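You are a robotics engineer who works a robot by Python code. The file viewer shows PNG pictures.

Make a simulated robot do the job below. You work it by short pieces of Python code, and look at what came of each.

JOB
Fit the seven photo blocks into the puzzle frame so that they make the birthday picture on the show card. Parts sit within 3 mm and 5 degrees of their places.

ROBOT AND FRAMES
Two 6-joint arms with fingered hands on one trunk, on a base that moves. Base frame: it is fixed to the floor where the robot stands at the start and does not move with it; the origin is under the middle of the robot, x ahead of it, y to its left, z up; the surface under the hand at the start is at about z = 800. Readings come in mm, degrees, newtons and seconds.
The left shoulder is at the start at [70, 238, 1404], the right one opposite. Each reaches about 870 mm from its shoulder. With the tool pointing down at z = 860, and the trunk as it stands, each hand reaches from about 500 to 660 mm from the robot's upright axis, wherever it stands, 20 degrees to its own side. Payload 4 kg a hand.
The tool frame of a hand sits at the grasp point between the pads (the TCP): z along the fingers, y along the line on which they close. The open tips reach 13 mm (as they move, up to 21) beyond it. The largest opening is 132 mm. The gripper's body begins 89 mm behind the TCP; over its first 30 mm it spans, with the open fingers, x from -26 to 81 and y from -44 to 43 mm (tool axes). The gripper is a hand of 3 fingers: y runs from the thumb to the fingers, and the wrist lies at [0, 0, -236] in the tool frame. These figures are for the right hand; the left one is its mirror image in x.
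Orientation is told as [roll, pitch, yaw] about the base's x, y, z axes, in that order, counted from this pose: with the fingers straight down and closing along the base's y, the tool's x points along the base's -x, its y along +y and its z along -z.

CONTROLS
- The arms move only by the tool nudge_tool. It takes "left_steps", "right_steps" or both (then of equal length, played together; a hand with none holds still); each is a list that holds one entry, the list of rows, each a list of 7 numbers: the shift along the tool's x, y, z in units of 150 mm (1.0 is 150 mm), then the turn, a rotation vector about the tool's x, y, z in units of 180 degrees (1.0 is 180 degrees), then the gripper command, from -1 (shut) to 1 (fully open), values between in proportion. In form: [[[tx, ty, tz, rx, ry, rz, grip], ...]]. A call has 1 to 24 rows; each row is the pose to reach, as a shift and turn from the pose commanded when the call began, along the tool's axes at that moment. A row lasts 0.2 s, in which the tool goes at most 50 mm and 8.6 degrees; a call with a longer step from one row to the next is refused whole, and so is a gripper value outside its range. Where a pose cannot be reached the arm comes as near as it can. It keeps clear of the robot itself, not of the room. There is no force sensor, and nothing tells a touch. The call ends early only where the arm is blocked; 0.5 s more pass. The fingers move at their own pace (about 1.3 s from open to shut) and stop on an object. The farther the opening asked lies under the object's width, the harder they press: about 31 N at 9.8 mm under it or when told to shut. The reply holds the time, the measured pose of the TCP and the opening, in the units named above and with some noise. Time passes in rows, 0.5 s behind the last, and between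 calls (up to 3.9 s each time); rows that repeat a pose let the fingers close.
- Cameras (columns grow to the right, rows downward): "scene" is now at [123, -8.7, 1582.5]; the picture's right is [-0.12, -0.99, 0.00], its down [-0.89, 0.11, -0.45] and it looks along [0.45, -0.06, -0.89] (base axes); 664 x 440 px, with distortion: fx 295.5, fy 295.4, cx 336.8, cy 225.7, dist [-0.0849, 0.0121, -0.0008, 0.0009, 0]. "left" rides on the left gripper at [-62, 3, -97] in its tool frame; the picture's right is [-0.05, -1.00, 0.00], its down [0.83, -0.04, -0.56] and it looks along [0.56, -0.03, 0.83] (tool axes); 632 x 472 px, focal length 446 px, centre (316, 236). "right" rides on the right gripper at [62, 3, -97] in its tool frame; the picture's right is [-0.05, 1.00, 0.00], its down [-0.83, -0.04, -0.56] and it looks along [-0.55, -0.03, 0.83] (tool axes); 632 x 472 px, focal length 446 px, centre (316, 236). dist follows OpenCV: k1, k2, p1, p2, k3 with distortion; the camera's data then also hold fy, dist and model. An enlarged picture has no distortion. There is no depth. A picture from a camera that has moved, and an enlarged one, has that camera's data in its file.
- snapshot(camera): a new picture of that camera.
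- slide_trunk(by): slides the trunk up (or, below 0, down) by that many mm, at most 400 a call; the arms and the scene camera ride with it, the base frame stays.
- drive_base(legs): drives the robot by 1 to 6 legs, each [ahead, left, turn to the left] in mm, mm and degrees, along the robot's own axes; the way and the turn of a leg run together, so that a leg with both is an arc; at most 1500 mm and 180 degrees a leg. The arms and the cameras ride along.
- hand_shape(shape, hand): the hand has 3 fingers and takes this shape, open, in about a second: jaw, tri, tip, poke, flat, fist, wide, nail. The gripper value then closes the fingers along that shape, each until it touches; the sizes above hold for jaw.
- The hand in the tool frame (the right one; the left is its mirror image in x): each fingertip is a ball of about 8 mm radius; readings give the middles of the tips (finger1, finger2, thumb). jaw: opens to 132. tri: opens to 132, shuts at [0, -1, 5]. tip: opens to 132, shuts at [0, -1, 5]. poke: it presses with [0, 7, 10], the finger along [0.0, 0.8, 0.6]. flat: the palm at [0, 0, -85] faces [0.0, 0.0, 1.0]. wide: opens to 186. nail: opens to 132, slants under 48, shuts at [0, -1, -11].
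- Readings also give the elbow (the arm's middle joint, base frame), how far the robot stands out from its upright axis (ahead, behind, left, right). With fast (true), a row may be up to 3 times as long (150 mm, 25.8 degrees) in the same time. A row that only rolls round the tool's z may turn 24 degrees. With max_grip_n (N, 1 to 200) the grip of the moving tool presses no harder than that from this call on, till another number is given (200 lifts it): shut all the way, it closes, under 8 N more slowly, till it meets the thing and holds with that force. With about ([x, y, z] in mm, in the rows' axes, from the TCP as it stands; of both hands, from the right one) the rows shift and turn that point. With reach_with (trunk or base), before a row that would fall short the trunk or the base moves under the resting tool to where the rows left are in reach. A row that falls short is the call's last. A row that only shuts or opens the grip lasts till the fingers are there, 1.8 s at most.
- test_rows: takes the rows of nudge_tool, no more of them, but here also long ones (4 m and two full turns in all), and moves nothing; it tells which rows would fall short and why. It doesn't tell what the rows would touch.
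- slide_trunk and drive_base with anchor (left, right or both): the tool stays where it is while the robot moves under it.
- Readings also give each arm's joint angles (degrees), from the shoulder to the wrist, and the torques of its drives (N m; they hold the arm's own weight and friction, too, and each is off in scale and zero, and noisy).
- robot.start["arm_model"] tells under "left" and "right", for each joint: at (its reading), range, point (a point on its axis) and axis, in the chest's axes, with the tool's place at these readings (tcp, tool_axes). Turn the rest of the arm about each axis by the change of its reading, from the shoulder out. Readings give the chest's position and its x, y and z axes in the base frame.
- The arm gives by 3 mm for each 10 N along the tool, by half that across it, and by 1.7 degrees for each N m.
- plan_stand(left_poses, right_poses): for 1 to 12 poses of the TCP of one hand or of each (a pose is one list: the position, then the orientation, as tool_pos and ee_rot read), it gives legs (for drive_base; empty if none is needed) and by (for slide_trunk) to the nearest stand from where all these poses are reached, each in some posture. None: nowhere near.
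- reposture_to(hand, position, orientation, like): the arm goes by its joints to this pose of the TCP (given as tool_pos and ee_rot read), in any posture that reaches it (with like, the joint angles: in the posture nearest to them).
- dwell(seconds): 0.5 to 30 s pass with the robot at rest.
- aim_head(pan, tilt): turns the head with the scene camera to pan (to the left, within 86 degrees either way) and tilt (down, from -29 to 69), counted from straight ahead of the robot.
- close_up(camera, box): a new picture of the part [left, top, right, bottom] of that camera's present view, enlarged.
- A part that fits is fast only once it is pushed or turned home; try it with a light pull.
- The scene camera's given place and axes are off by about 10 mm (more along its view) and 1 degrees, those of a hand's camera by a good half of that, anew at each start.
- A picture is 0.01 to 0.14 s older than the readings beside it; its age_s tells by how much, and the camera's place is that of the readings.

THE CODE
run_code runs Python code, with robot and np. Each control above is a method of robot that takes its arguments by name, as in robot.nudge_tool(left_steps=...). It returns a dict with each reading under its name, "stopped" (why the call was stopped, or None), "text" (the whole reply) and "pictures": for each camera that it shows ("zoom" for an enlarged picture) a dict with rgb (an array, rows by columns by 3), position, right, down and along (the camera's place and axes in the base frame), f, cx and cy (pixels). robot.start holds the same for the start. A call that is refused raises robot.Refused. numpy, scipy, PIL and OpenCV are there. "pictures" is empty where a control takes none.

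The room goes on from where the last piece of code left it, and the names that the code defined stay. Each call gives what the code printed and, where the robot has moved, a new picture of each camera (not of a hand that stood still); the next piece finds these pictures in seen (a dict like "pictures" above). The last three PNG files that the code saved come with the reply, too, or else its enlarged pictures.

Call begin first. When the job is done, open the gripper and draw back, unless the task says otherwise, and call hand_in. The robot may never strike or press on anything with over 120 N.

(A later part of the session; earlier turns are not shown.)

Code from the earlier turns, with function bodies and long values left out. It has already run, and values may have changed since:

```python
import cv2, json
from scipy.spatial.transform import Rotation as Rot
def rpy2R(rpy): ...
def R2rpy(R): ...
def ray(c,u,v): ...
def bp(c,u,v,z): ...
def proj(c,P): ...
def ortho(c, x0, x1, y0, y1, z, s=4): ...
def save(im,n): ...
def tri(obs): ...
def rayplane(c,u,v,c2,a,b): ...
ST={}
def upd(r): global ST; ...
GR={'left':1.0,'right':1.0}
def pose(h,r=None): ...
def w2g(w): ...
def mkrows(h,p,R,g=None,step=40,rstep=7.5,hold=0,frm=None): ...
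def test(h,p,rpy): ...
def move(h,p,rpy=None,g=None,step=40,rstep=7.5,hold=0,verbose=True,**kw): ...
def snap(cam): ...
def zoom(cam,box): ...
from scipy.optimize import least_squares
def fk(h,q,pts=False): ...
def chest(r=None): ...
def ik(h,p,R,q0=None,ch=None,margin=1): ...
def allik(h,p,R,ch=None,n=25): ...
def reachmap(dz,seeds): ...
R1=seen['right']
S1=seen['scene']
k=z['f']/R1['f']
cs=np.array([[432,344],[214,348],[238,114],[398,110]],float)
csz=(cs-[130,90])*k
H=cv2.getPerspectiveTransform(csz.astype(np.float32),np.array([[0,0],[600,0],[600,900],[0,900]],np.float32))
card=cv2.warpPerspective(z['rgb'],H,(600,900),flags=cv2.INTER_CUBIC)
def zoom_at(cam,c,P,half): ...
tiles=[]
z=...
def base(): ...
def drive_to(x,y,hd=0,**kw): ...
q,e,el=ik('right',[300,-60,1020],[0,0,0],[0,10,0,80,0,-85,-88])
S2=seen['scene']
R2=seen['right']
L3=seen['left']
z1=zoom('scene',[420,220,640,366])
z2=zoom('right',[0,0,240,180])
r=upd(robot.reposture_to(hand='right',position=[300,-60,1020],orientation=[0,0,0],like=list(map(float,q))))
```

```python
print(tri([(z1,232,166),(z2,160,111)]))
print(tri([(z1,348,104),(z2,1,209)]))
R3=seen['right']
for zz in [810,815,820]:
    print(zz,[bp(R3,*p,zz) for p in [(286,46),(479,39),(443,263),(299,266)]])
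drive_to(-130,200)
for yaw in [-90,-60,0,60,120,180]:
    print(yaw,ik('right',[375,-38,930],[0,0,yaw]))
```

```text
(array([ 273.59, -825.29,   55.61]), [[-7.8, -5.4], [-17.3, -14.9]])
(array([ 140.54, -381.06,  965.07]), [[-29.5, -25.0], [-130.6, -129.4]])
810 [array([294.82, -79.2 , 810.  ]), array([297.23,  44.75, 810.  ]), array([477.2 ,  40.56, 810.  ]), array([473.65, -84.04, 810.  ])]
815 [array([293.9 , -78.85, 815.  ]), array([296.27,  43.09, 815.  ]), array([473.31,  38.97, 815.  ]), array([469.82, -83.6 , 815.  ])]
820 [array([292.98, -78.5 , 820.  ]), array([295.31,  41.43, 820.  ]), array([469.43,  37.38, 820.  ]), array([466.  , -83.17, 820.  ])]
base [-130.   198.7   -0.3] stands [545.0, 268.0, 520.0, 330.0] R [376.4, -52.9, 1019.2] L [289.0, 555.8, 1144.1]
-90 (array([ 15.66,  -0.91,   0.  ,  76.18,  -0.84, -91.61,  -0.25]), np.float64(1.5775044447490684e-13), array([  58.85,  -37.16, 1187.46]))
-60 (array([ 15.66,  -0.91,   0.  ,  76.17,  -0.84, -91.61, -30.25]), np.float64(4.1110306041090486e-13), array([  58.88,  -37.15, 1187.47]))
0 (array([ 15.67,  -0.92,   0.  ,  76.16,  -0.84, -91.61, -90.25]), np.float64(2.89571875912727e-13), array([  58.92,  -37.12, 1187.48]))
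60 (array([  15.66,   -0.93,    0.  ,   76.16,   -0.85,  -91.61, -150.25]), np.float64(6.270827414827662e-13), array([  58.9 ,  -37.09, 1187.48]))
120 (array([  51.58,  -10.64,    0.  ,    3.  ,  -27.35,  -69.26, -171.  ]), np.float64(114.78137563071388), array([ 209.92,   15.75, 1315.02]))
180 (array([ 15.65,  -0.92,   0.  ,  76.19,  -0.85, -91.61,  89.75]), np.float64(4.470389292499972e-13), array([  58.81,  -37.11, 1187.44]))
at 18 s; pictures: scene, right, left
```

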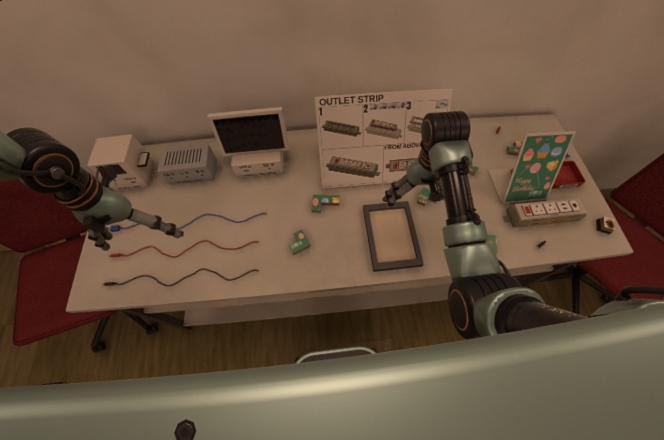

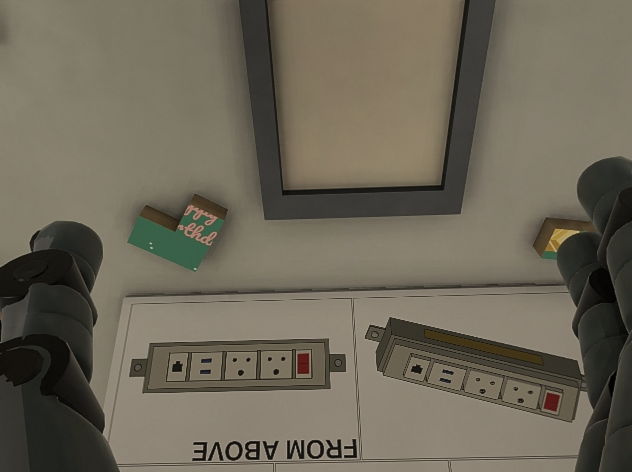

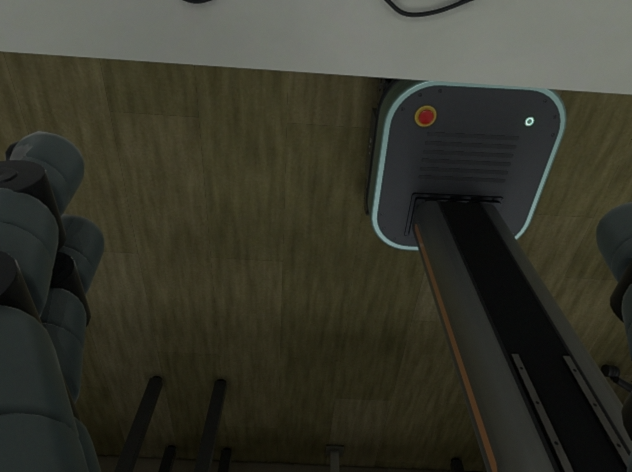

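```python
VIEWS=[]
def view(tag=None,wait=0.5):
    if wait: upd(robot.dwell(seconds=wait))
    r=robot.snapshot(camera='right'); c=dict(r['pictures']['right'])
    if 'right_tool_pos' in r: upd(r)
    c['tp'],c['tR']=pose('right'); c['tag']=tag; c['base']=base(); c['tips']=np.array(ST['right_fingertips']); c['q']=np.array(ST['right_joint angles'])
    return c
FC=np.array([382,-20.])
for yaw,zz,back in [(0,940,85),(60,930,75),(-45,940,85),(-90,920,60),(-135,930,80),(-180,930,75)]:
    f=np.array([np.cos(np.radians(yaw)),np.sin(np.radians(yaw))])
    p=[*(FC-back*f),zz]
    q,e,el=ik('right',p,[0,0,yaw]); 
    if e>.5: print('skip',yaw,e); continue
    move('right',p,[0,0,yaw])
    VIEWS.append(view())
save(np.vstack([np.hstack([v['rgb'] for v in VIEWS[i:i+2]]) for i in range(0,len(VIEWS)-1,2)]),'v.png')
for v in VIEWS: print(v['tR'].T@(v['position']-v['tp']), v['tR'].T@v['along'],v['tR'].T@v['right'])
```

```text
right at [293.7 -18.1 937.8] [0.2, 0.0, 0.0] err [-3.3  1.9 -2.2] 0.2 w 132.2 J [0.8, -4.6, 0.0, 96.0, -4.4, -96.6, -90.8]
right at [346.5 -85.7 929.8] [-0.4, 0.0, 60.1] err [ 2.   -0.75 -0.2 ] 0.41 w 132.2 J [10.4, 5.9, 0.0, 82.9, 5.6, -93.0, -151.3]
right at [326.5  18.1 937.7] [-0.5, 0.2, -26.2] err [  4.6 -22.   -2.3] 18.81 w 132.2 J [7.2, -10.1, 0.0, 87.8, -10.3, -95.3, -63.9]
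right at [328.2  17.5 939.7] [0.0, 0.1, -27.9] err [-53.8 -22.5  19.7] 62.1 w 132.2 J [7.4, -9.9, 0.0, 87.6, -9.7, -95.0, -62.1]
right at [328.5  17.9 937.8] [-0.1, 0.1, -28.4] err [-110.07  -18.67    7.8 ] 106.6 w 132.2 J [7.4, -9.9, 0.0, 87.5, -9.7, -95.0, -61.6]
right at [457.7 -20.5 930.9] [0.0, -0.2, 179.8] err [ 0.7 -0.5  0.9] 0.28 w 132.2 J [34.9, -2.6, 0.0, 47.0, -2.1, -82.0, 91.4]
[ 61.7    2.84 -96.19] [-0.56 -0.03  0.83] [-0.05  1.    0.  ]
[ 63.07   2.51 -99.52] [-0.55 -0.03  0.83] [-0.05  1.    0.  ]
[ 61.8    4.05 -99.22] [-0.55 -0.03  0.83] [-0.05  1.    0.  ]
[ 61.93   3.71 -97.18] [-0.56 -0.03  0.83] [-0.05  1.   -0.  ]
[ 62.45   3.78 -98.8 ] [-0.55 -0.03  0.83] [-0.05  1.   -0.  ]
[ 63.53   4.   -97.11] [-0.55 -0.03  0.83] [-0.05  1.   -0.  ]
at 32 s; pictures: scene, right, left, v.png
```

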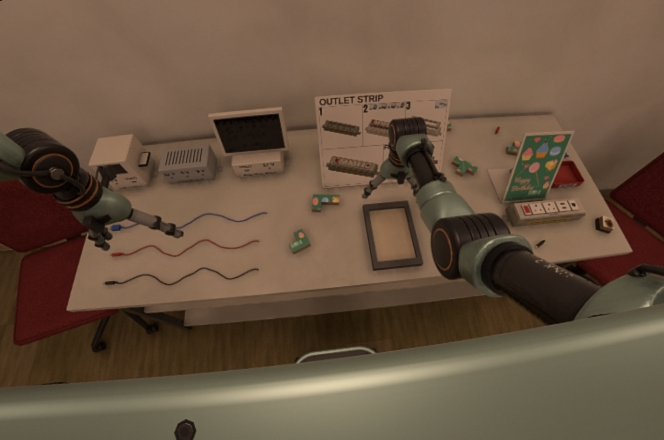

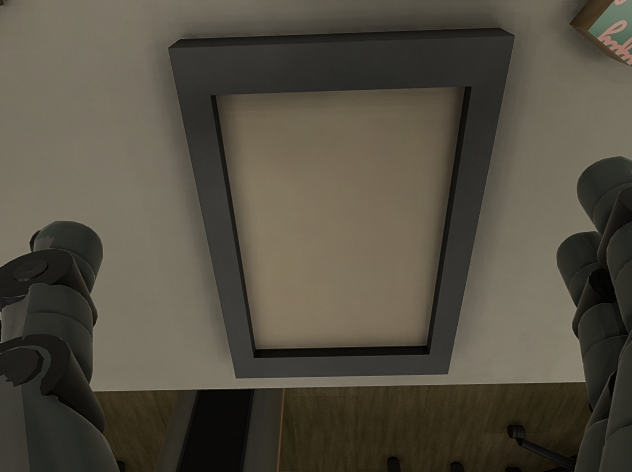

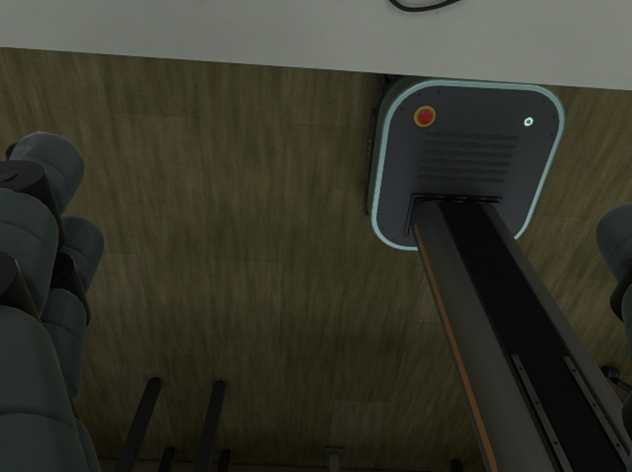

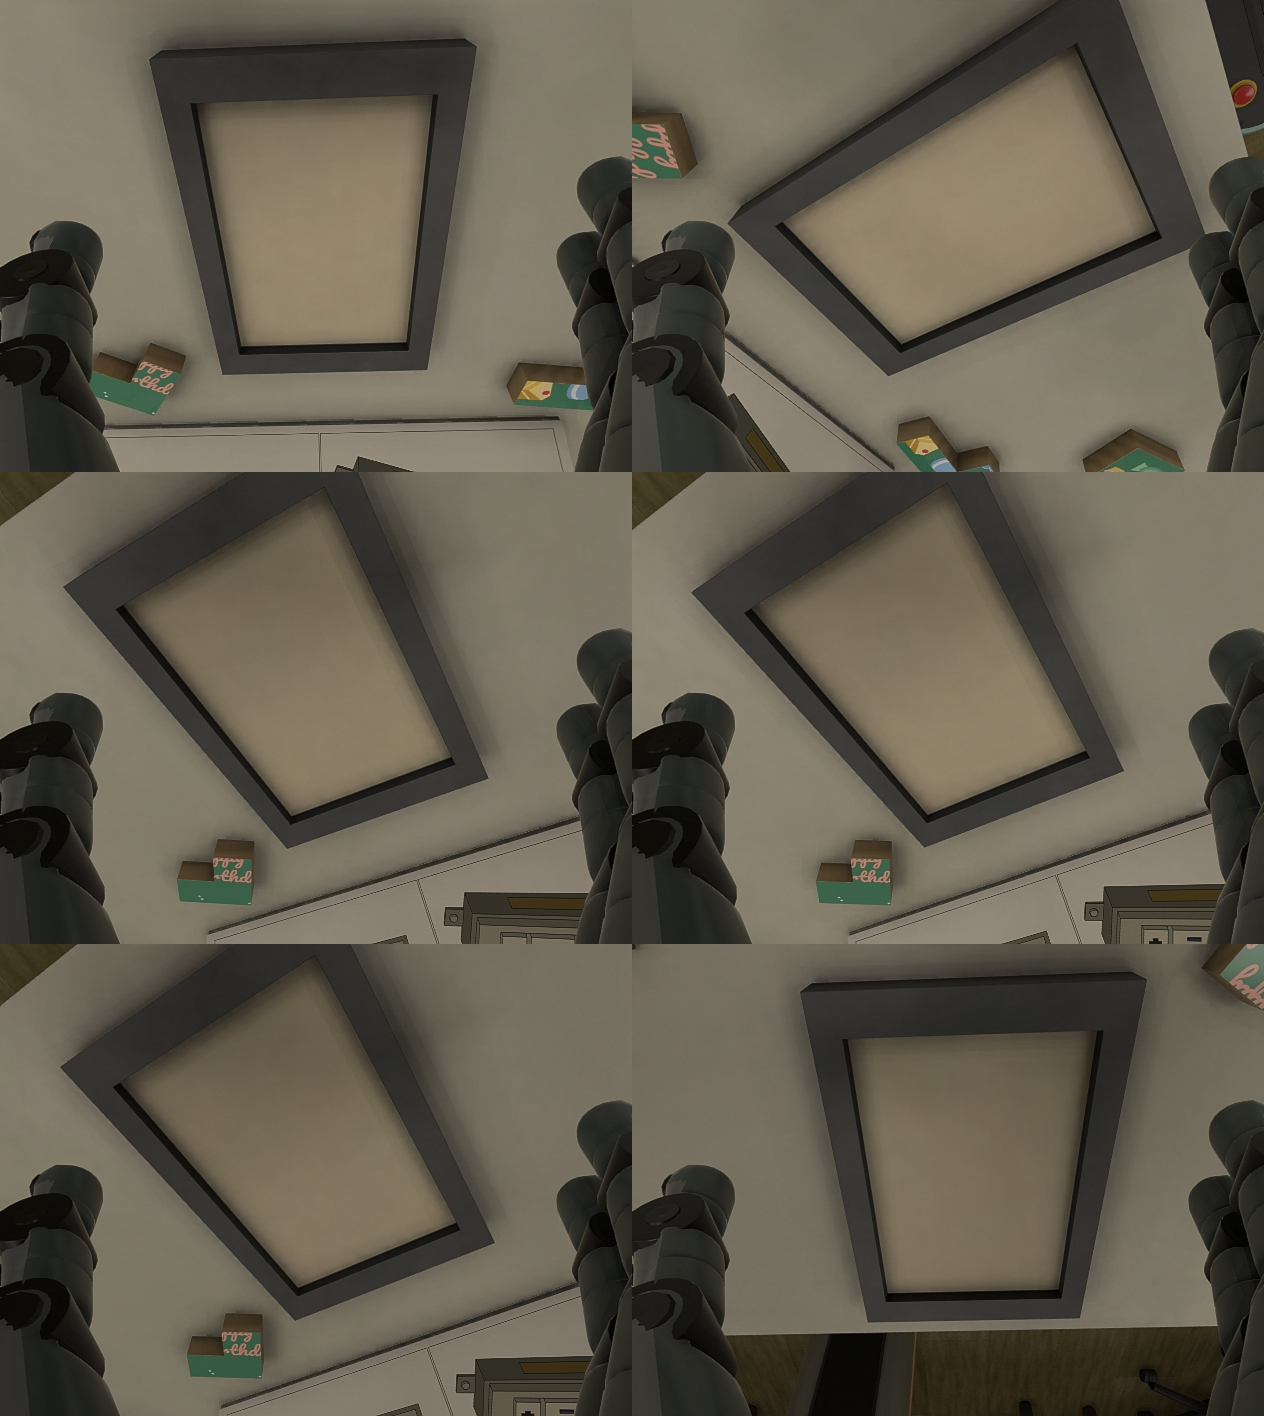

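```python
r=robot.snapshot(camera='right'); print(r.keys()); print(r['text'])
for i in range(8):
    r=upd(robot.dwell(seconds=0.5)); r2=robot.snapshot(camera='right'); c=r2['pictures']['right']
    cp,cR=chest(); p,R=fk('right',ST['right_joint angles'])
    print(r['t'],r['right_tool_pos'],r['right_ee_rot'],c['position'],c['along']*100,cR@p+cp,r['chest position'],r['right_joint angles'])
test('right',[382,40,920],[0,0,-90])
```

```text
dict_keys(['stopped', 'text', 'taken', 'pictures'])
taken
32.9 [457.5, -20.4, 931.3] [0.0, -0.1, -179.9] [ 521.2  -24.4 1028.2] [-55.6    2.81 -83.08] [455.47 -20.44 931.51] [-125.1, 196.8, 1486.5] [34.9, -2.6, 0.0, 47.1, -2.1, -82.0, 91.2]
33.4 [457.5, -20.4, 931.2] [0.0, -0.1, -179.9] [ 521.2  -24.4 1028.2] [-55.61   2.81 -83.07] [455.57 -20.44 931.45] [-125.0, 196.8, 1486.5] [34.9, -2.6, 0.0, 47.1, -2.1, -82.0, 91.2]
33.9 [457.6, -20.4, 931.2] [0.0, -0.1, -179.9] [ 521.3  -24.4 1028.2] [-55.6    2.81 -83.07] [455.57 -20.44 931.45] [-125.0, 196.8, 1486.5] [34.9, -2.6, 0.0, 47.1, -2.1, -82.0, 91.2]
34.4 [457.6, -20.4, 931.2] [0.0, -0.1, -179.9] [ 521.3  -24.4 1028.2] [-55.6    2.81 -83.07] [455.57 -20.44 931.45] [-125.0, 196.8, 1486.5] [34.9, -2.6, 0.0, 47.1, -2.1, -82.0, 91.2]
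34.9 [457.6, -20.4, 931.2] [0.0, -0.1, -179.9] [ 521.2  -24.4 1028.2] [-55.6    2.81 -83.07] [455.57 -20.44 931.45] [-125.0, 196.8, 1486.5] [34.9, -2.6, 0.0, 47.1, -2.1, -82.0, 91.2]
35.4 [457.6, -20.5, 931.2] [0.0, -0.1, -179.9] [ 521.3  -24.4 1028.2] [-55.6    2.81 -83.07] [455.57 -20.44 931.45] [-125.0, 196.8, 1486.5] [34.9, -2.6, 0.0, 47.1, -2.1, -82.0, 91.2]
35.9 [457.6, -20.5, 931.2] [0.0, -0.1, -179.9] [ 521.2  -24.4 1028.2] [-55.6    2.81 -83.07] [455.57 -20.44 931.45] [-125.0, 196.8, 1486.5] [34.9, -2.6, 0.0, 47.1, -2.1, -82.0, 91.2]
36.5 [457.6, -20.5, 931.2] [0.0, -0.1, -179.9] [ 521.2  -24.4 1028.2] [-55.6    2.81 -83.07] [455.57 -20.44 931.45] [-125.0, 196.8, 1486.5] [34.9, -2.6, 0.0, 47.1, -2.1, -82.0, 91.2]
right hand would fall short: row 12 (row 12: the arm would meet the robot's body; short by 8.0 mm and 7.0 degrees; no clear posture reaches the last pose from here; it does with the base 71.0 mm ahead and 71.0 to the left; it does with the tool turned by [11.0, 11.0, 0.0] degrees about the base axes; with reach_with the robot looks for a place from which the rows are in reach)
right fingertips at the last pose, as now bent (base frame): [[456.0, 52.0, 915.0], [456.0, 28.0, 915.0], [307.0, 40.0, 916.0]]
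at 36 s; pictures: scene
```

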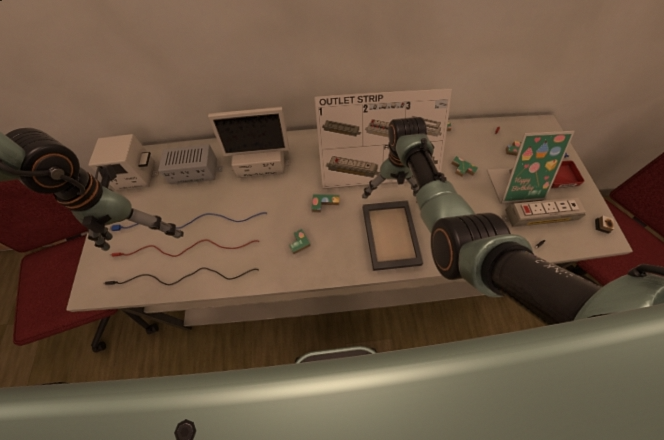

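```python
from scipy.ndimage import map_coordinates, gaussian_filter1d, gaussian_filter
def camR(c):
    M=np.stack([c['right'],c['down'],c['along']],1); U,_,Vt=np.linalg.svd(M); return U@Vt
def corr(c,d):
    # d: shift (camera axes, mm), rotvec (camera axes, deg)
    M=camR(c); o=dict(c); o['position']=np.array(c['position'])+M@d[:3]
    M2=M@Rot.from_rotvec(d[3:6],degrees=True).as_matrix()
    o['right'],o['down'],o['along']=M2.T
    return o
def rot2(a): a=np.radians(a); return np.array([[np.cos(a),-np.sin(a)],[np.sin(a),np.cos(a)]])
def frame_segs(F,campos):
    cx,cy,th,Lo,Wo,Li,Wi,zt,zf,z0=F
    segs=[]; R2=rot2(th)
    for inner,(L,W) in enumerate([(Lo,Wo),(Li,Wi)]):
        C=np.array([[L/2,W/2],[-L/2,W/2],[-L/2,-W/2],[L/2,-W/2]])@R2.T+[cx,cy]
        for i in range(4):
            a,b=C[i],C[(i+1)%4]; t=(b-a)/np.linalg.norm(b-a); n=np.array([t[1],-t[0]]) # outward
            if inner: n=-n
            vis=(campos[:2]-a)@n
            segs.append(dict(key=(inner,i,'t'),a=np.r_[a,zt],b=np.r_[b,zt],n=np.r_[n,0],pol=(1 if vis<0 else -1),use=(vis<0 or (inner and vis>25)),vis=vis))
            zb=zf if inner else z0
            segs.append(dict(key=(inner,i,'b'),a=np.r_[a,zb],b=np.r_[b,zb],n=np.r_[n,0],pol=1,use=vis>12,vis=vis))
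    return segs
def gray(c):
    if 'g' not in c: c['g']=gaussian_filter(c['rgb'].astype(float).mean(2),0.6)
    return c['g']
def edge_obs(c,segs,w=6,img=None,mask=None,spacing=4,minG=2.0,trim=2):
    img=gray(c) if img is None else img; H,W=img.shape; out={}
    for s in segs:
        if not s['use']: continue
        Ln=np.linalg.norm(s['b']-s['a']); n=max(3,int(Ln/spacing))
        ts=np.linspace(trim/Ln,1-trim/Ln,n); P=s['a']+ts[:,None]*(s['b']-s['a'])
        if ((P-c['position'])@c['along']).min()<20: continue
        uv=proj(c,P); d=uv[-1]-uv[0]; d/=np.linalg.norm(d); nn=np.array([d[1],-d[0]])
        if (proj(c,P[n//2]+s['n'])[0]-uv[n//2])@nn<0: nn=-nn
        ss=np.arange(-w-1,w+1.01,.25); pts=[]
        for p in uv:
            if not(w+3<p[0]<W-w-3 and w+3<p[1]<H-w-3): continue
            if mask is not None and mask[int(p[1]),int(p[0])]: continue
            pr=np.mean([map_coordinates(img,[p[1]+ss*nn[1]+k*d[1],p[0]+ss*nn[0]+k*d[0]],order=1) for k in (-2,-1,0,1,2)],0)
            g=gaussian_filter1d(pr,2,order=1)*4*s['pol']
            j=4+np.argmax(g[4:-4])
            if j in(4,len(g)-5) or g[j]<minG: continue
            den=g[j-1]-2*g[j]+g[j+1]; off=0.5*(g[j-1]-g[j+1])/den if den<0 else 0
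            pts.append(p+nn*(ss[j]+.25*off))
        if len(pts)>=2: out[s['key']]=np.array(pts)
    return out
def edge_res(c,segs,obs):
    res=[]
    for s in segs:
        if s['key'] in obs:
            uv=proj(c,np.array([s['a'],s['b']])); d=uv[1]-uv[0]; d/=np.linalg.norm(d)
            res.append((obs[s['key']]-uv[0])@np.array([d[1],-d[0]]))
    return np.concatenate(res) if res else np.zeros(0)
def draw(c,segs,obs=None,k=2):
    im=cv2.resize(c['rgb'],None,fx=k,fy=k,interpolation=cv2.INTER_CUBIC)
    for s in segs:
        if s['use']:
            uv=(proj(c,np.array([s['a'],s['b']]))+.5)*k-.5
            cv2.line(im,tuple((uv[0]*16).astype(int)),tuple((uv[1]*16).astype(int)),(0,255,255),1,cv2.LINE_AA,4)
    for o in (obs or {}).values():
        for p in o: cv2.circle(im,tuple((((p+.5)*k-.5)*16).astype(int)),24,(255,0,0),-1,cv2.LINE_AA,4)
    return im
# coarse init from hand-picked inner top corners (order: +x+y, -x+y, -x-y, +x-y)
pick={0:[(409,349),(438,94),(191,104),(238,354)],5:[(211,95),(254,357),(430,354),(471,86)],1:[(269,351),(529,236),(445,43),(143,226)],2:[(454,291),(326,15),(116,137),(290,351)]}
def f0(x):
    r=[]
    for i,pp in pick.items():
        c=corr(VIEWS[i],x[:6]); C=np.array([[x[9]/2,x[10]/2],[-x[9]/2,x[10]/2],[-x[9]/2,-x[10]/2],[x[9]/2,-x[10]/2]])@rot2(x[8]).T+x[6:8]
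        r.append((proj(c,np.c_[C,np.full(4,x[11])])-pp).ravel())
    return np.concatenate(r+[x[:3]/5,x[3:6]/.6])
s=least_squares(f0,[0,0,0,0,0,0,380,-25,0,180,120,812]); print(s.x,s.fun.round(1))
D=s.x[:6].copy(); F=np.array([s.x[6],s.x[7],s.x[8],s.x[9]+38,s.x[10]+38,s.x[9],s.x[10],s.x[11],s.x[11]-9,s.x[11]-12])
c=corr(VIEWS[0],D); save(draw(c,frame_segs(F,c['position'])),'v.png')
```

```text
[ -7.35  -7.83  -3.17  -0.05   0.43  -0.36 378.67 -26.45  -0.58 181.73 121.88 815.21] [ 0.1  0.7  1.2  0.4  0.6 -0.5  1.6  0.6  0.1  0.  -0.3  0.3 -0.8 -1.   0.7  0.2 -0.2  0.1 -0.7  0.5 -0.7 -0.4  0.9 -1.1  0.2 -0.1 -1.7 -0.1 -0.7
  0.1  0.   0.5 -1.5 -1.6 -0.6 -0.1  0.7 -0.6]
at 36 s; pictures: v.png
```

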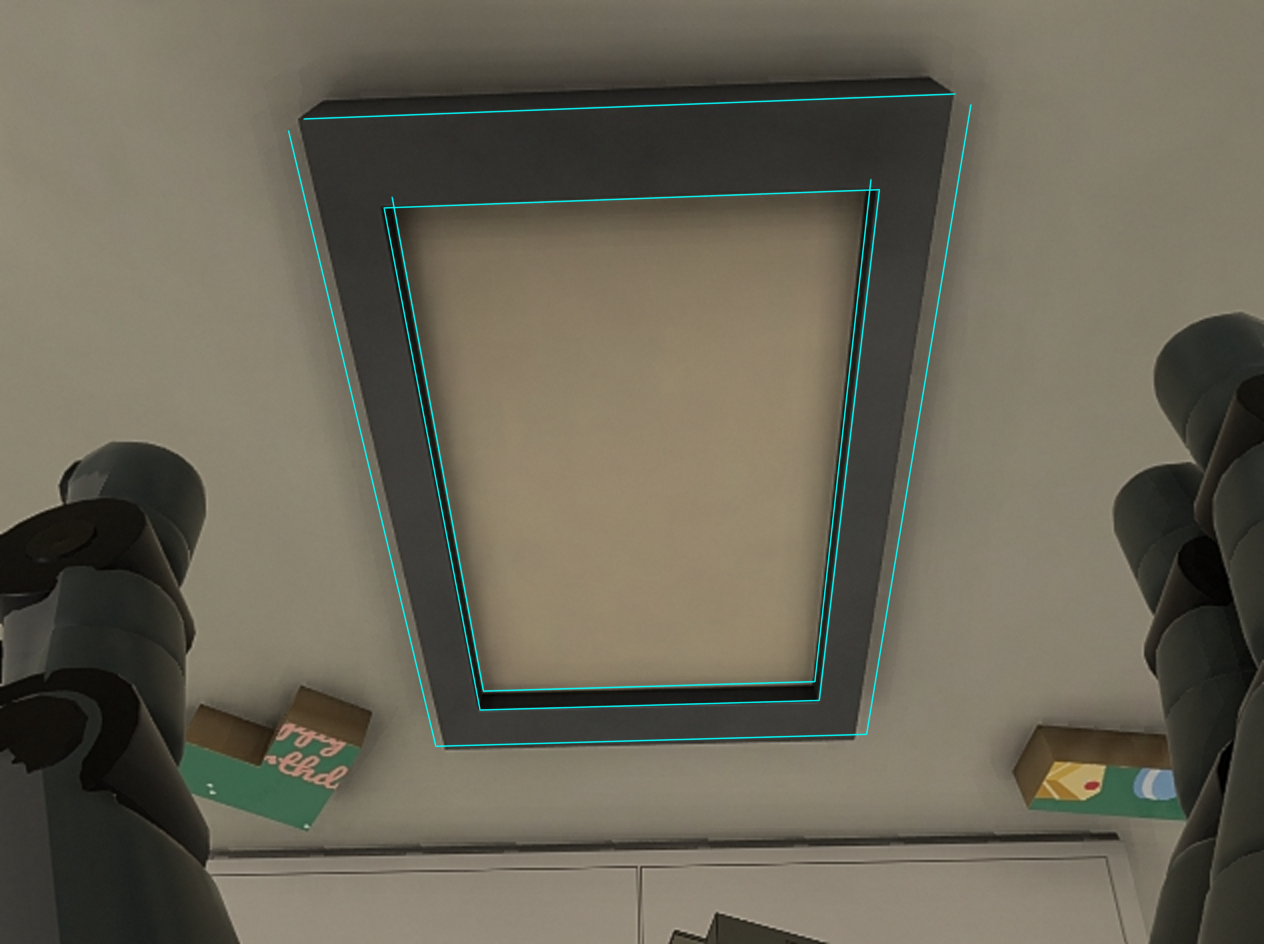

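```python
def move(h,p,rpy=None,g=None,step=40,rstep=7.5,hold=0,verbose=True,**kw):
    R=pose(h)[1] if rpy is None else (rpy2R(rpy) if np.shape(rpy)==(3,) else rpy)
    if g is not None: GR[h]=g
    for it in range(4):
        rows=mkrows(h,p,R,step=step,rstep=rstep,hold=hold)
        last=len(rows)<=24
        r=upd(robot.nudge_tool(**{h+'_steps':[rows[:24]]},**kw))
        if last or r['stopped']: break
    pm,Rm=pose(h); ea=np.degrees(Rot.from_matrix(Rm.T@R).magnitude())
    if verbose: print(h,'at',pm,r[h+'_ee_rot'],'err',pm-np.array(p),round(ea,2),'w',r[h+'_grip_width'],'J',r[h+'_joint angles'])
    if np.linalg.norm(pm-np.array(p))>8 or ea>3 or r['stopped']:
        print('\n'.join(l for l in r['text'].split('\n') if l.split(':')[0] not in robot.start))
        raise RuntimeError('move fell short')
    return r
move('right',[400,-60,950],[0,0,-180])
drive_to(-110,265)
upd(robot.dwell(seconds=2))
FC=np.array([379,-26.])
for yaw,zz,back,tilt in [(-180,900,75,0),(-225,930,80,0),(-140,930,75,0),(-90,920,55,0),(-90,900,0,20),(-45,930,80,0),(0,900,70,0),(0,920,0,22),(0,900,130,-12),(70,900,55,0)]:
    f=np.array([np.cos(np.radians(yaw)),np.sin(np.radians(yaw))])
    p=[*(FC-back*f),zz]
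    q,e,el=ik('right',p,[0,tilt,yaw]); 
    if e>.5: print('skip',yaw,e); continue
    move('right',p,[0,tilt,yaw])
    VIEWS.append(view())
save(np.vstack([np.hstack([v['rgb'][::2,::2] for v in VIEWS[i:i+3]]) for i in range(6,len(VIEWS)-2,3)]),'v.png')
```

```text
right at [396.9 -60.4 949. ] [0.0, 0.4, -180.0] err [-3.1 -0.4 -1. ] 0.4 w 132.2 J [20.2, 2.0, 0.0, 73.3, 1.8, -93.1, 88.9]
base [-107.5  272.3   -0.6] stands [617.0, 259.0, 525.0, 332.0] R [417.8, 16.0, 948.9] L [305.7, 633.8, 1143.2]
right at [452.1 -26.7 899.1] [0.0, 0.1, -179.9] err [-1.9 -0.7 -0.9] 0.14 w 132.2 J [31.1, 5.4, 0.0, 47.0, 4.6, -78.0, 85.8]
right at [436.2 -81.8 932.2] [0.4, 0.1, 135.0] err [0.63 0.77 2.2 ] 0.41 w 132.2 J [26.7, 12.1, 0.0, 59.0, 10.6, -86.3, 128.4]
right at [438.   24.1 931.2] [-0.2, 0.0, -140.0] err [1.55 1.89 1.2 ] 0.2 w 132.2 J [25.1, 0.6, 0.0, 62.8, 0.6, -87.9, 49.3]
right at [377.1  28.1 918.3] [0.2, 0.1, -89.7] err [-1.9 -0.9 -1.7] 0.37 w 132.2 J [12.8, 0.1, 0.0, 77.9, 0.2, -90.4, -0.9]
right at [379.1 -27.4 900.2] [-0.2, 20.2, -90.0] err [ 0.1 -1.4  0.2] 0.28 w 132.2 J [16.4, 16.2, 0.0, 63.9, 35.8, -84.3, -10.2]
right at [324.9  30.2 930. ] [-0.2, 0.0, -45.1] err [ 2.47 -0.37  0.  ] 0.22 w 132.2 J [3.5, -0.6, 0.0, 91.5, -0.8, -95.0, -45.4]
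right at [308.  -26.8 898.7] [-0.1, -0.3, 0.0] err [-1.  -0.8 -1.3] 0.32 w 132.2 J [0.5, 8.6, 0.0, 88.4, 8.6, -88.5, -90.8]
right at [378.4 -23.9 918. ] [0.1, 22.2, 0.3] err [-0.6  2.1 -2. ] 0.34 w 132.2 J [35.5, 4.9, 0.0, 40.1, 2.5, -97.7, -94.5]
right at [250.1 -26.7 901.1] [0.4, -11.9, -0.1] err [ 1.1 -0.7  1.1] 0.4 w 132.2 J [-18.5, 12.1, 0.0, 105.5, 11.2, -74.7, -87.1]
right at [359.2 -77.1 900.5] [-0.2, 0.4, 69.9] err [-0.99  0.58  0.5 ] 0.46 w 132.2 J [11.0, 13.8, 0.0, 75.0, 13.3, -86.1, -164.0]
at 64 s; pictures: scene, right, left, v.png
```

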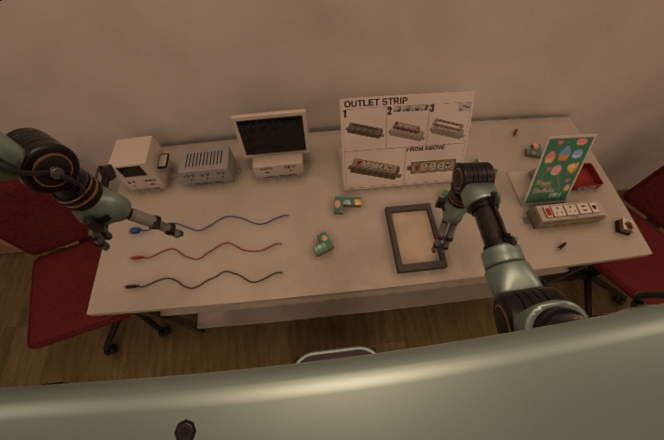

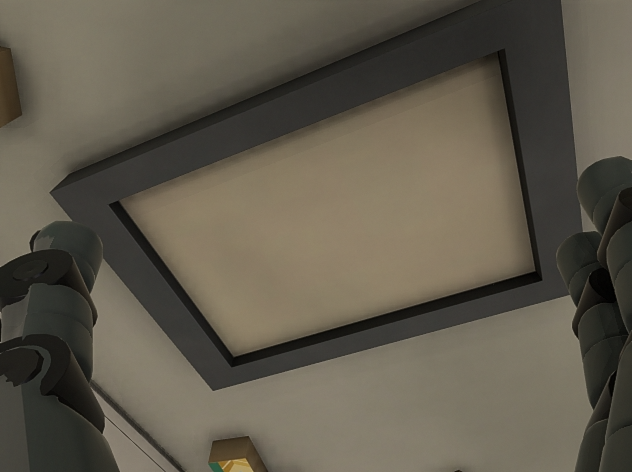

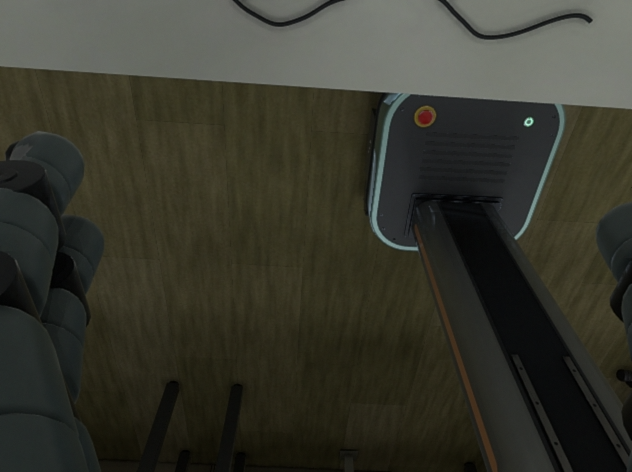

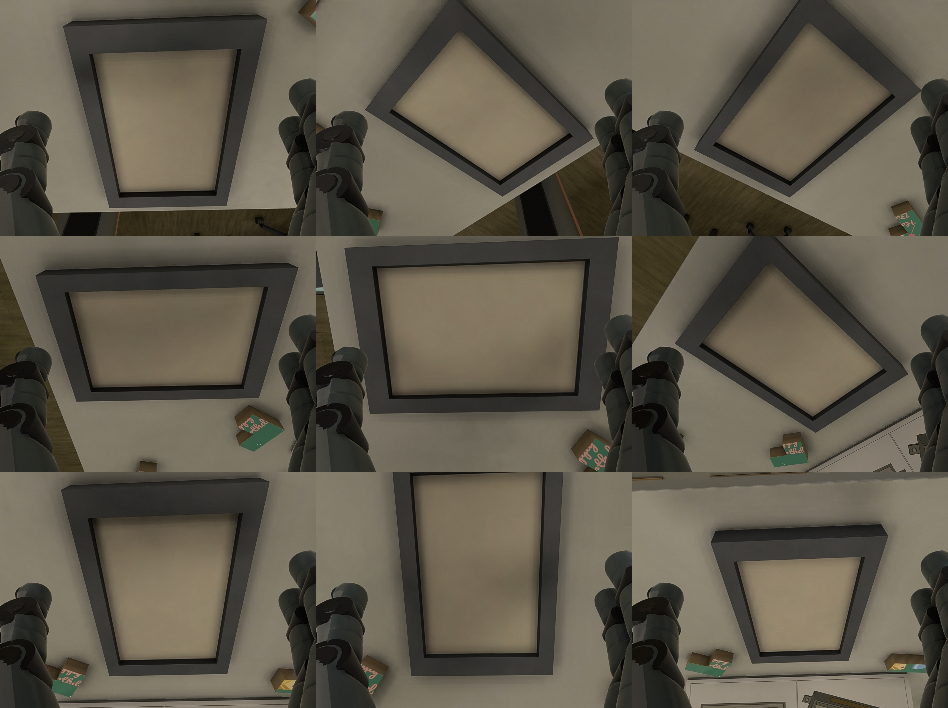

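```python
FM=np.zeros((472,632),np.uint8)
cv2.fillPoly(FM,[np.array([[0,245],[25,215],[95,210],[112,245],[110,400],[130,472],[0,472]]),np.array([[632,145],[575,150],[565,220],[545,235],[560,380],[575,472],[632,472]])],1)
F[3]=F[5]+40;F[4]=F[6]+32
def wcorr(c,e):
    o=dict(c); Rw=Rot.from_rotvec(e[3:6],degrees=True).as_matrix()
    o['position']=np.array(c['position'])+e[:3]
    for k in('right','down','along'): o[k]=Rw@c[k]
    return o
for v in VIEWS: gray(v)
N=len(VIEWS); E=np.zeros((N,6))
for it,w in enumerate([9,5,2.5,2]):
    OBS=[]
    for i,v in enumerate(VIEWS):
        c=wcorr(corr(v,D),E[i]); sg=frame_segs(F,c['position'])
        if w>3:
            for s_ in sg:
                if s_['pol']<0: s_['use']=False
        OBS.append(edge_obs(c,sg,w=w,mask=FM,spacing=8,minG=1.5))
    def fv(i,D,F,e):
        c=wcorr(corr(VIEWS[i],D),e); r=edge_res(c,frame_segs(F,c['position']),OBS[i])/0.4
        r=np.sign(r)*np.sqrt(2*(np.sqrt(1+r*r)-1))
        return np.concatenate([r,e[:3]/1.0,e[3:]/0.1])
    def f1(x): return np.concatenate([fv(i,x[:6],x[6:16],x[16+6*i:22+6*i]) for i in range(N)])
    x0=np.r_[D,F,E.ravel()]
    ns=[len(fv(i,D,F,E[i])) for i in range(N)]; sp=np.zeros((sum(ns),len(x0)),int); sp[:,:16]=1; o=0
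    for i,n in enumerate(ns): sp[o:o+n,16+6*i:22+6*i]=1; o+=n
    def jac(x):
        f_=f1(x); J=np.zeros((len(f_),len(x)))
        for j in range(16):
            y=x.copy(); y[j]+=1e-4; J[:,j]=(f1(y)-f_)/1e-4
        for j in range(6):
            y=x.copy(); y[16+j::6]+=1e-4; dd=(f1(y)-f_)/1e-4
            for i in range(N): J[:,16+6*i+j]=dd*sp[:,16+6*i+j]
        return J
    s=least_squares(f1,x0,jac=jac,max_nfev=15); D=s.x[:6];F=s.x[6:16];E=s.x[16:].reshape(N,6)
    print(w,'D',D,'F',F,'rms',np.sqrt(np.mean(s.fun**2))*.4)
print(np.sqrt(np.diag(np.linalg.inv(s.jac.T@s.jac)))[:16])
for i,v in enumerate(VIEWS):
    print(i,E[i],'camreading - toolreading',v['position']-(v['tp']+v['tR']@[62,3,-97]))
```

```text
9 D [-3.42 -5.73 -6.01  0.07 -0.34  0.2 ] F [378.52 -26.04  -1.36 225.65 153.13 181.73 121.19 818.69 811.07 800.94] rms 0.1917259671781289
5 D [-3.48 -5.73 -6.34  0.07 -0.33  0.19] F [378.48 -26.04  -1.36 225.86 153.23 182.   121.35 818.79 811.08 800.37] rms 0.1484925199173803
2.5 D [-3.49 -5.48 -7.82 -0.01 -0.34  0.21] F [378.43 -26.04  -1.38 225.9  153.25 182.67 122.07 820.35 812.   800.72] rms 0.22179152701898
2 D [-3.49 -5.5  -7.77 -0.01 -0.34  0.21] F [378.42 -26.03  -1.37 225.85 153.23 182.65 122.06 820.31 811.96 800.64] rms 0.2215040926881728
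[0.54 1.27 4.57 0.03 0.11 0.17 0.27 0.27 0.2  2.79 1.89 2.26 1.51 2.4  2.34 2.26]
0 [-0.18  0.87  0.77  0.01 -0.03  0.04] camreading - toolreading [ 0.3  -0.16 -0.81]
1 [ 0.15  0.86 -0.77 -0.05  0.01  0.02] camreading - toolreading [-0.13 -1.16  2.52]
2 [-0.42 -0.4  -0.02  0.   -0.03  0.06] camreading - toolreading [0.66 0.87 2.21]
3 [ 0.29  0.51  0.43 -0.04 -0.06 -0.02] camreading - toolreading [0.39 0.6  0.18]
4 [ 0.26 -0.39 -0.27 -0.05  0.03 -0.  ] camreading - toolreading [-0.02  0.9   1.8 ]
5 [-0.34  0.4   0.41  0.03  0.    0.05] camreading - toolreading [ 1.53 -1.    0.11]
6 [-0.55  0.54  0.21 -0.02 -0.08 -0.02] camreading - toolreading [ 2.03 -1.51 -0.12]
7 [ 0.44 -0.91 -0.64  0.08  0.09 -0.1 ] camreading - toolreading [1.1  0.44 2.07]
8 [ 1.22  0.08  0.14 -0.01 -0.03 -0.02] camreading - toolreading [-0.77 -1.82 -0.39]
9 [ 0.8  -0.45 -0.86  0.03 -0.07  0.01] camreading - toolreading [ 0.36 -0.74  1.28]
10 [-0.3   0.36 -0.76  0.05  0.01 -0.03] camreading - toolreading [ 1.96 -1.19  1.61]
11 [-0.79 -1.11 -1.29 -0.   -0.06 -0.03] camreading - toolreading [2.2  1.53 1.72]
12 [-0.89  0.07  0.07 -0.03  0.06  0.1 ] camreading - toolreading [ 1.6   0.62 -0.07]
13 [ 0.24 -0.41  1.44 -0.07 -0.02  0.01] camreading - toolreading [ 0.86  0.77 -0.66]
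14 [ 0.05  0.07  0.8   0.04 -0.03 -0.06] camreading - toolreading [-0.64  0.2   0.75]
15 [ 0.25  0.34  0.46 -0.05 -0.02  0.02] camreading - toolreading [ 1.27 -0.74  0.99]
at 64 s; pictures: none, as the robot has not moved
```

```python
for yaw,zz,back,tilt in [(0,860,55,0),(0,1040,60,-5),(0,1020,70,0),(-90,1020,0,8),(-90,860,40,0),(-180,860,60,0),(-180,1030,50,0)]:
    f=np.array([np.cos(np.radians(yaw)),np.sin(np.radians(yaw))])
    p=[*(FC-back*f),zz]
    q,e,el=ik('right',p,[0,tilt,yaw]); 
    if e>.5: print('skip',yaw,zz,e); continue
    try: move('right',p,[0,tilt,yaw])
    except RuntimeError as ex: print(ex)
    VIEWS.append(view())
for c in (R2,R3):
    c=dict(c); VIEWS.append(c)
def calib(ws):
    global D,F,E,OBS,s
    for v in VIEWS: gray(v)
    N=len(VIEWS); E=np.vstack([E,np.zeros((N-len(E),6))])
    for it,w in enumerate(ws):
        OBS=[]
        for i,v in enumerate(VIEWS):
            c=wcorr(corr(v,D),E[i]); sg=frame_segs(F,c['position'])
            if w>3:
                for s_ in sg:
                    if s_['pol']<0: s_['use']=False
            OBS.append(edge_obs(c,sg,w=w,mask=FM,spacing=8,minG=1.5))
        def fv(i,D,F,e):
            c=wcorr(corr(VIEWS[i],D),e); r=edge_res(c,frame_segs(F,c['position']),OBS[i])/0.5
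            r=np.sign(r)*np.sqrt(2*(np.sqrt(1+r*r)-1))
            return np.concatenate([r,e[:3]/0.8,e[3:]/0.1])
        def f1(x): return np.concatenate([fv(i,x[:6],x[6:16],x[16+6*i:22+6*i]) for i in range(N)])
        x0=np.r_[D,F,E.ravel()]
        ns=[len(fv(i,D,F,E[i])) for i in range(N)]; sp=np.zeros((sum(ns),len(x0)),int); sp[:,:16]=1; o=0
        for i,n in enumerate(ns): sp[o:o+n,16+6*i:22+6*i]=1; o+=n
        def jac(x):
            f_=f1(x); J=np.zeros((len(f_),len(x)))
            for j in range(16):
                y=x.copy(); y[j]+=1e-4; J[:,j]=(f1(y)-f_)/1e-4
            for j in range(6):
                y=x.copy(); y[16+j::6]+=1e-4; dd=(f1(y)-f_)/1e-4
                for i in range(N): J[:,16+6*i+j]=dd*sp[:,16+6*i+j]
            return J
        s=least_squares(f1,x0,jac=jac,max_nfev=12); D=s.x[:6];F=s.x[6:16];E=s.x[16:].reshape(N,6)
        print(w,'D',D,'F',F,'rms',np.sqrt(np.mean(s.fun**2))*.5)
    print(np.sqrt(np.diag(np.linalg.inv(s.jac.T@s.jac)))[:16]); print(E)
calib([7,2.5,2])
```

```text
right at [324.8 -26.3 861.1] [0.1, 0.0, 0.0] err [ 0.8 -0.3  1.1] 0.1 w 132.2 J [5.2, 7.4, 0.0, 76.3, 7.6, -81.5, -92.2]
right at [ 317.7  -27.7 1039. ] [-0.2, -4.9, -0.1] err [-1.3 -1.7 -1. ] 0.25 w 132.2 J [1.4, 13.7, 0.0, 112.6, 14.2, -108.3, -85.1]
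right at [ 308.3  -25.  1020.5] [0.4, 0.0, -0.1] err [-0.7  1.   0.5] 0.41 w 132.2 J [2.3, 12.6, 0.0, 108.1, 13.8, -109.9, -86.2]
right at [ 382.7  -24.5 1020.6] [-0.1, 8.1, -89.9] err [3.7 1.5 0.6] 0.18 w 132.2 J [15.2, 14.2, 0.0, 91.1, 22.7, -106.1, 2.1]
right at [375.2  15.3 859.4] [0.2, -0.3, -89.8] err [-3.8  1.3 -0.6] 0.41 w 132.2 J [14.8, 1.3, 0.0, 64.3, 1.1, -78.8, -1.3]
right at [441.3 -28.2 861.6] [-0.1, 0.0, 179.7] err [ 2.3 -2.2  1.6] 0.32 w 132.2 J [32.4, 5.4, 0.0, 37.8, 4.9, -70.2, 85.3]
right at [ 427.1  -27.8 1028.9] [-0.1, -0.1, -179.7] err [-1.9 -1.8 -1.1] 0.33 w 132.2 J [23.8, 8.0, 0.0, 81.9, 7.6, -105.6, 88.1]
7 D [-3.65 -6.05 -4.04  0.06 -0.28  0.09] F [378.23 -26.07  -1.25 224.14 152.09 180.58 120.36 818.25 810.63 800.15] rms 0.18847875048379006
2.5 D [-3.65 -6.01 -4.67 -0.02 -0.28  0.1 ] F [378.23 -26.07  -1.26 223.65 151.74 180.91 120.87 819.45 811.13 800.01] rms 0.2344778534958456
2 D [-3.65 -6.04 -4.62 -0.02 -0.27  0.1 ] F [378.23 -26.06  -1.26 223.63 151.74 180.91 120.87 819.38 811.06 799.91] rms 0.23458921497290336
[0.42 0.83 1.47 0.02 0.09 0.14 0.18 0.18 0.16 0.49 0.33 0.39 0.26 1.52 1.51 1.51]
[[-0.15  0.66  0.62  0.02 -0.02  0.03]
 [-0.01  0.88 -0.84 -0.05  0.02  0.01]
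 [-0.66 -0.54 -0.17  0.01 -0.03  0.04]
 [-0.    0.27  0.29 -0.02 -0.05 -0.03]
 [-0.05 -0.59 -0.42 -0.04  0.03 -0.01]
 [-0.7   0.36  0.31  0.02  0.    0.04]
 [-0.85  0.53  0.43 -0.02 -0.08 -0.03]
 [ 0.13 -0.67 -0.66  0.05  0.08 -0.1 ]
 [ 0.9  -0.03  0.07 -0.   -0.04 -0.03]
 [ 0.62 -0.42 -0.8   0.05 -0.07 -0.01]
 [-0.37  0.27 -0.45  0.05  0.03 -0.04]
 [-0.87 -1.29 -1.31  0.01 -0.05 -0.05]
 [-1.03 -0.01  0.3  -0.02  0.06  0.08]
 [ 0.14 -0.4   1.55 -0.09 -0.03  0.01]
 [ 0.15 -0.09  0.84  0.05 -0.02 -0.07]
 [ 0.01  0.25  0.67 -0.05 -0.01  0.01]
 [ 0.85  0.13 -0.06 -0.01  0.03  0.09]
 [-0.27 -0.5   0.13 -0.04  0.02  0.  ]
 [-0.12  0.68 -0.18  0.05 -0.06  0.05]
 [ 0.54 -0.69  0.54 -0.08 -0.02  0.01]
 [ 0.59  1.11 -0.87  0.1   0.03  0.01]
 [ 0.75 -0.01 -0.04  0.07  0.04  0.05]
 [ 0.08  0.15 -0.17  0.03  0.   -0.01]
 [-0.12  0.69  0.18  0.07 -0.02 -0.04]
 [ 0.53 -0.51  0.13 -0.02 -0.06  0.02]]
at 83 s; pictures: scene, right
```

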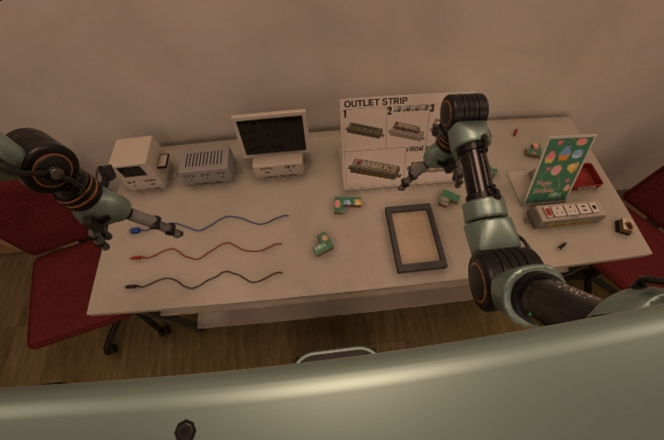

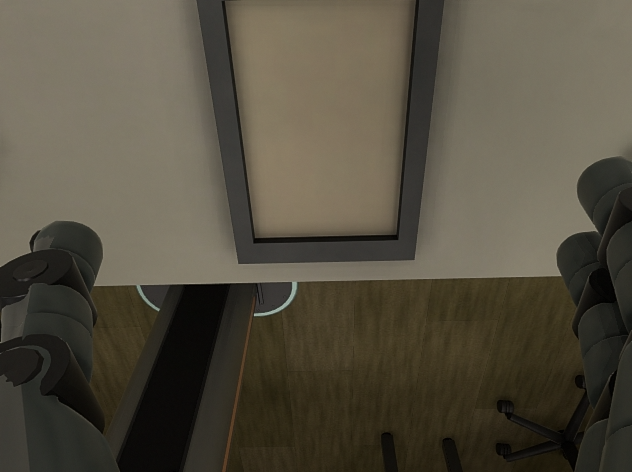

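```python
CELLS=dict(G=[(0,0),(1,0),(0,1)],B=[(2,0),(3,0),(3,1),(3,2)],F=[(1,1),(2,1),(2,2)],D=[(0,2),(1,2),(0,3),(0,4)],E=[(1,3),(2,3),(3,3),(2,4)],C=[(1,4),(0,5),(1,5)],A=[(3,4),(2,5),(3,5)])
# picture coordinates: X up (robot +x), Y left; origin at the picture's middle
def cellc(c,r): return np.array([75-30*r,45-30*c],float)
def outline(n,sh=0.):
    ed=set()
    for c,r in CELLS[n]:
        x,y=cellc(c,r); P=[(x+15,y+15),(x-15,y+15),(x-15,y-15),(x+15,y-15)]
        for i in range(4):
            e=(P[i],P[(i+1)%4])
            if (e[1],e[0]) in ed: ed.remove((e[1],e[0]))
            else: ed.add(e)
    nx=dict(ed); p=max(nx); L=[p]
    while nx[L[-1]]!=p: L.append(nx[L[-1]])
    L=np.array(L); out=[]
    for i in range(len(L)):
        a=L[i]-L[i-1]; b=L[(i+1)%len(L)]-L[i]
        if abs(a[0]*b[1]-a[1]*b[0])>1e-6:
            na=np.array([a[1],-a[0]])/30; nb=np.array([b[1],-b[0]])/30
            out.append(L[i]-sh*(na+nb))
    return np.array(out)
CEN={n:np.mean([cellc(*c) for c in CELLS[n]],0) for n in CELLS}
OUT={n:outline(n)-CEN[n] for n in CELLS}
OUT1={n:outline(n,1.)-CEN[n]-OUT[n] for n in CELLS}
for n in CELLS: print(n,CEN[n],(OUT[n]+CEN[n]).tolist())
def zview(P,half_mm=55,c0=None):
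    c0=c0 or view()
    cc=corr(c0,D); uv=proj(cc,P)[0]; dist=(np.array(P)-cc['position'])@cc['along']
    hx=min(316,max(53,half_mm*1.33*446/dist)); hy=hx*472/632
    u=np.clip(uv[0],hx,632-hx); v=np.clip(uv[1],hy,472-hy)
    z=dict(zoom('right',[u-hx,v-hy,u+hx,v+hy]))
    for k in('tp','tR','base','tips','q'): z[k]=c0[k]
    return z
CV=[]
for p,rpy in [([430,-150,900],[0,0,0]),([450,-110,900],[0,0,-70]),([430,-130,900],[0,0,-130])]:
    move('right',p,rpy); CV.append(zview([505,-185,815],45))
print({k:v for k,v in CV[0].items() if k!='rgb'})
save(np.vstack([np.hstack([CV[0]['rgb'][:470,:630],CV[1]['rgb'][:470,:630]]),np.hstack([CV[2]['rgb'][:470,:630]]*2)]),'v.png')
```

```text
G [65. 35.] [[90.0, 60.0], [30.0, 60.0], [30.0, 30.0], [60.0, 30.0], [60.0, 0.0], [90.0, 0.0]]
B [ 52.5 -37.5] [[90.0, 0.0], [60.0, 0.0], [60.0, -30.0], [0.0, -30.0], [0.0, -60.0], [90.0, -60.0]]
F [35. -5.] [[60.0, 30.0], [30.0, 30.0], [30.0, 0.0], [0.0, 0.0], [0.0, -30.0], [60.0, -30.0]]
D [-7.5 37.5] [[30.0, 60.0], [-60.0, 60.0], [-60.0, 30.0], [0.0, 30.0], [0.0, 0.0], [30.0, 0.0]]
E [-22.5 -15. ] [[0.0, 30.0], [-30.0, 30.0], [-30.0, 0.0], [-60.0, 0.0], [-60.0, -30.0], [-30.0, -30.0], [-30.0, -60.0], [0.0, -60.0]]
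C [-65.  25.] [[-30.0, 30.0], [-60.0, 30.0], [-60.0, 60.0], [-90.0, 60.0], [-90.0, 0.0], [-30.0, 0.0]]
A [-65. -35.] [[-30.0, -30.0], [-60.0, -30.0], [-60.0, 0.0], [-90.0, 0.0], [-90.0, -60.0], [-30.0, -60.0]]
right at [ 433.  -147.2  899.7] [-0.2, 0.0, -0.1] err [ 3.   2.8 -0.3] 0.22 w 132.2 J [31.1, 17.7, 0.0, 43.3, 15.5, -75.9, -103.5]
right at [ 450.7 -109.9  901.8] [0.0, 0.0, -70.2] err [0.7 0.1 1.8] 0.2 w 132.2 J [33.9, 13.6, 0.0, 40.9, 11.7, -75.7, -30.9]
right at [ 430.4 -131.7  899.5] [-0.1, 0.0, -130.0] err [ 0.4 -1.7 -0.5] 0.1 w 132.2 J [29.6, 16.5, 0.0, 46.3, 14.7, -77.3, 27.9]
{'position': array([ 371.6, -143.7,  996.8]), 'right': array([ 0.05,  1.  , -0.  ]), 'down': array([ 0.83, -0.04,  0.55]), 'along': array([ 0.55, -0.03, -0.83]), 'f': 1221.4, 'cx': 470.2, 'cy': 142.3, 'age_s': 0.09, 'tp': array([ 431.4, -147.5,  899.8]), 'tR': array([[-1.,  0., -0.],
       [ 0.,  1., -0.],
       [ 0., -0., -1.]]), 'base': array([-107.6,  271.8,   -0.6]), 'tips': array([[ 12. ,  73.7,   5.1],
       [-12.4,  74. ,   5.2],
       [ -0.3, -74.6,   3.6]]), 'q': array([  31. ,   17.7,    0. ,   43.4,   15.5,  -76.1, -103.5])}
at 95 s; pictures: scene, right, v.png
```

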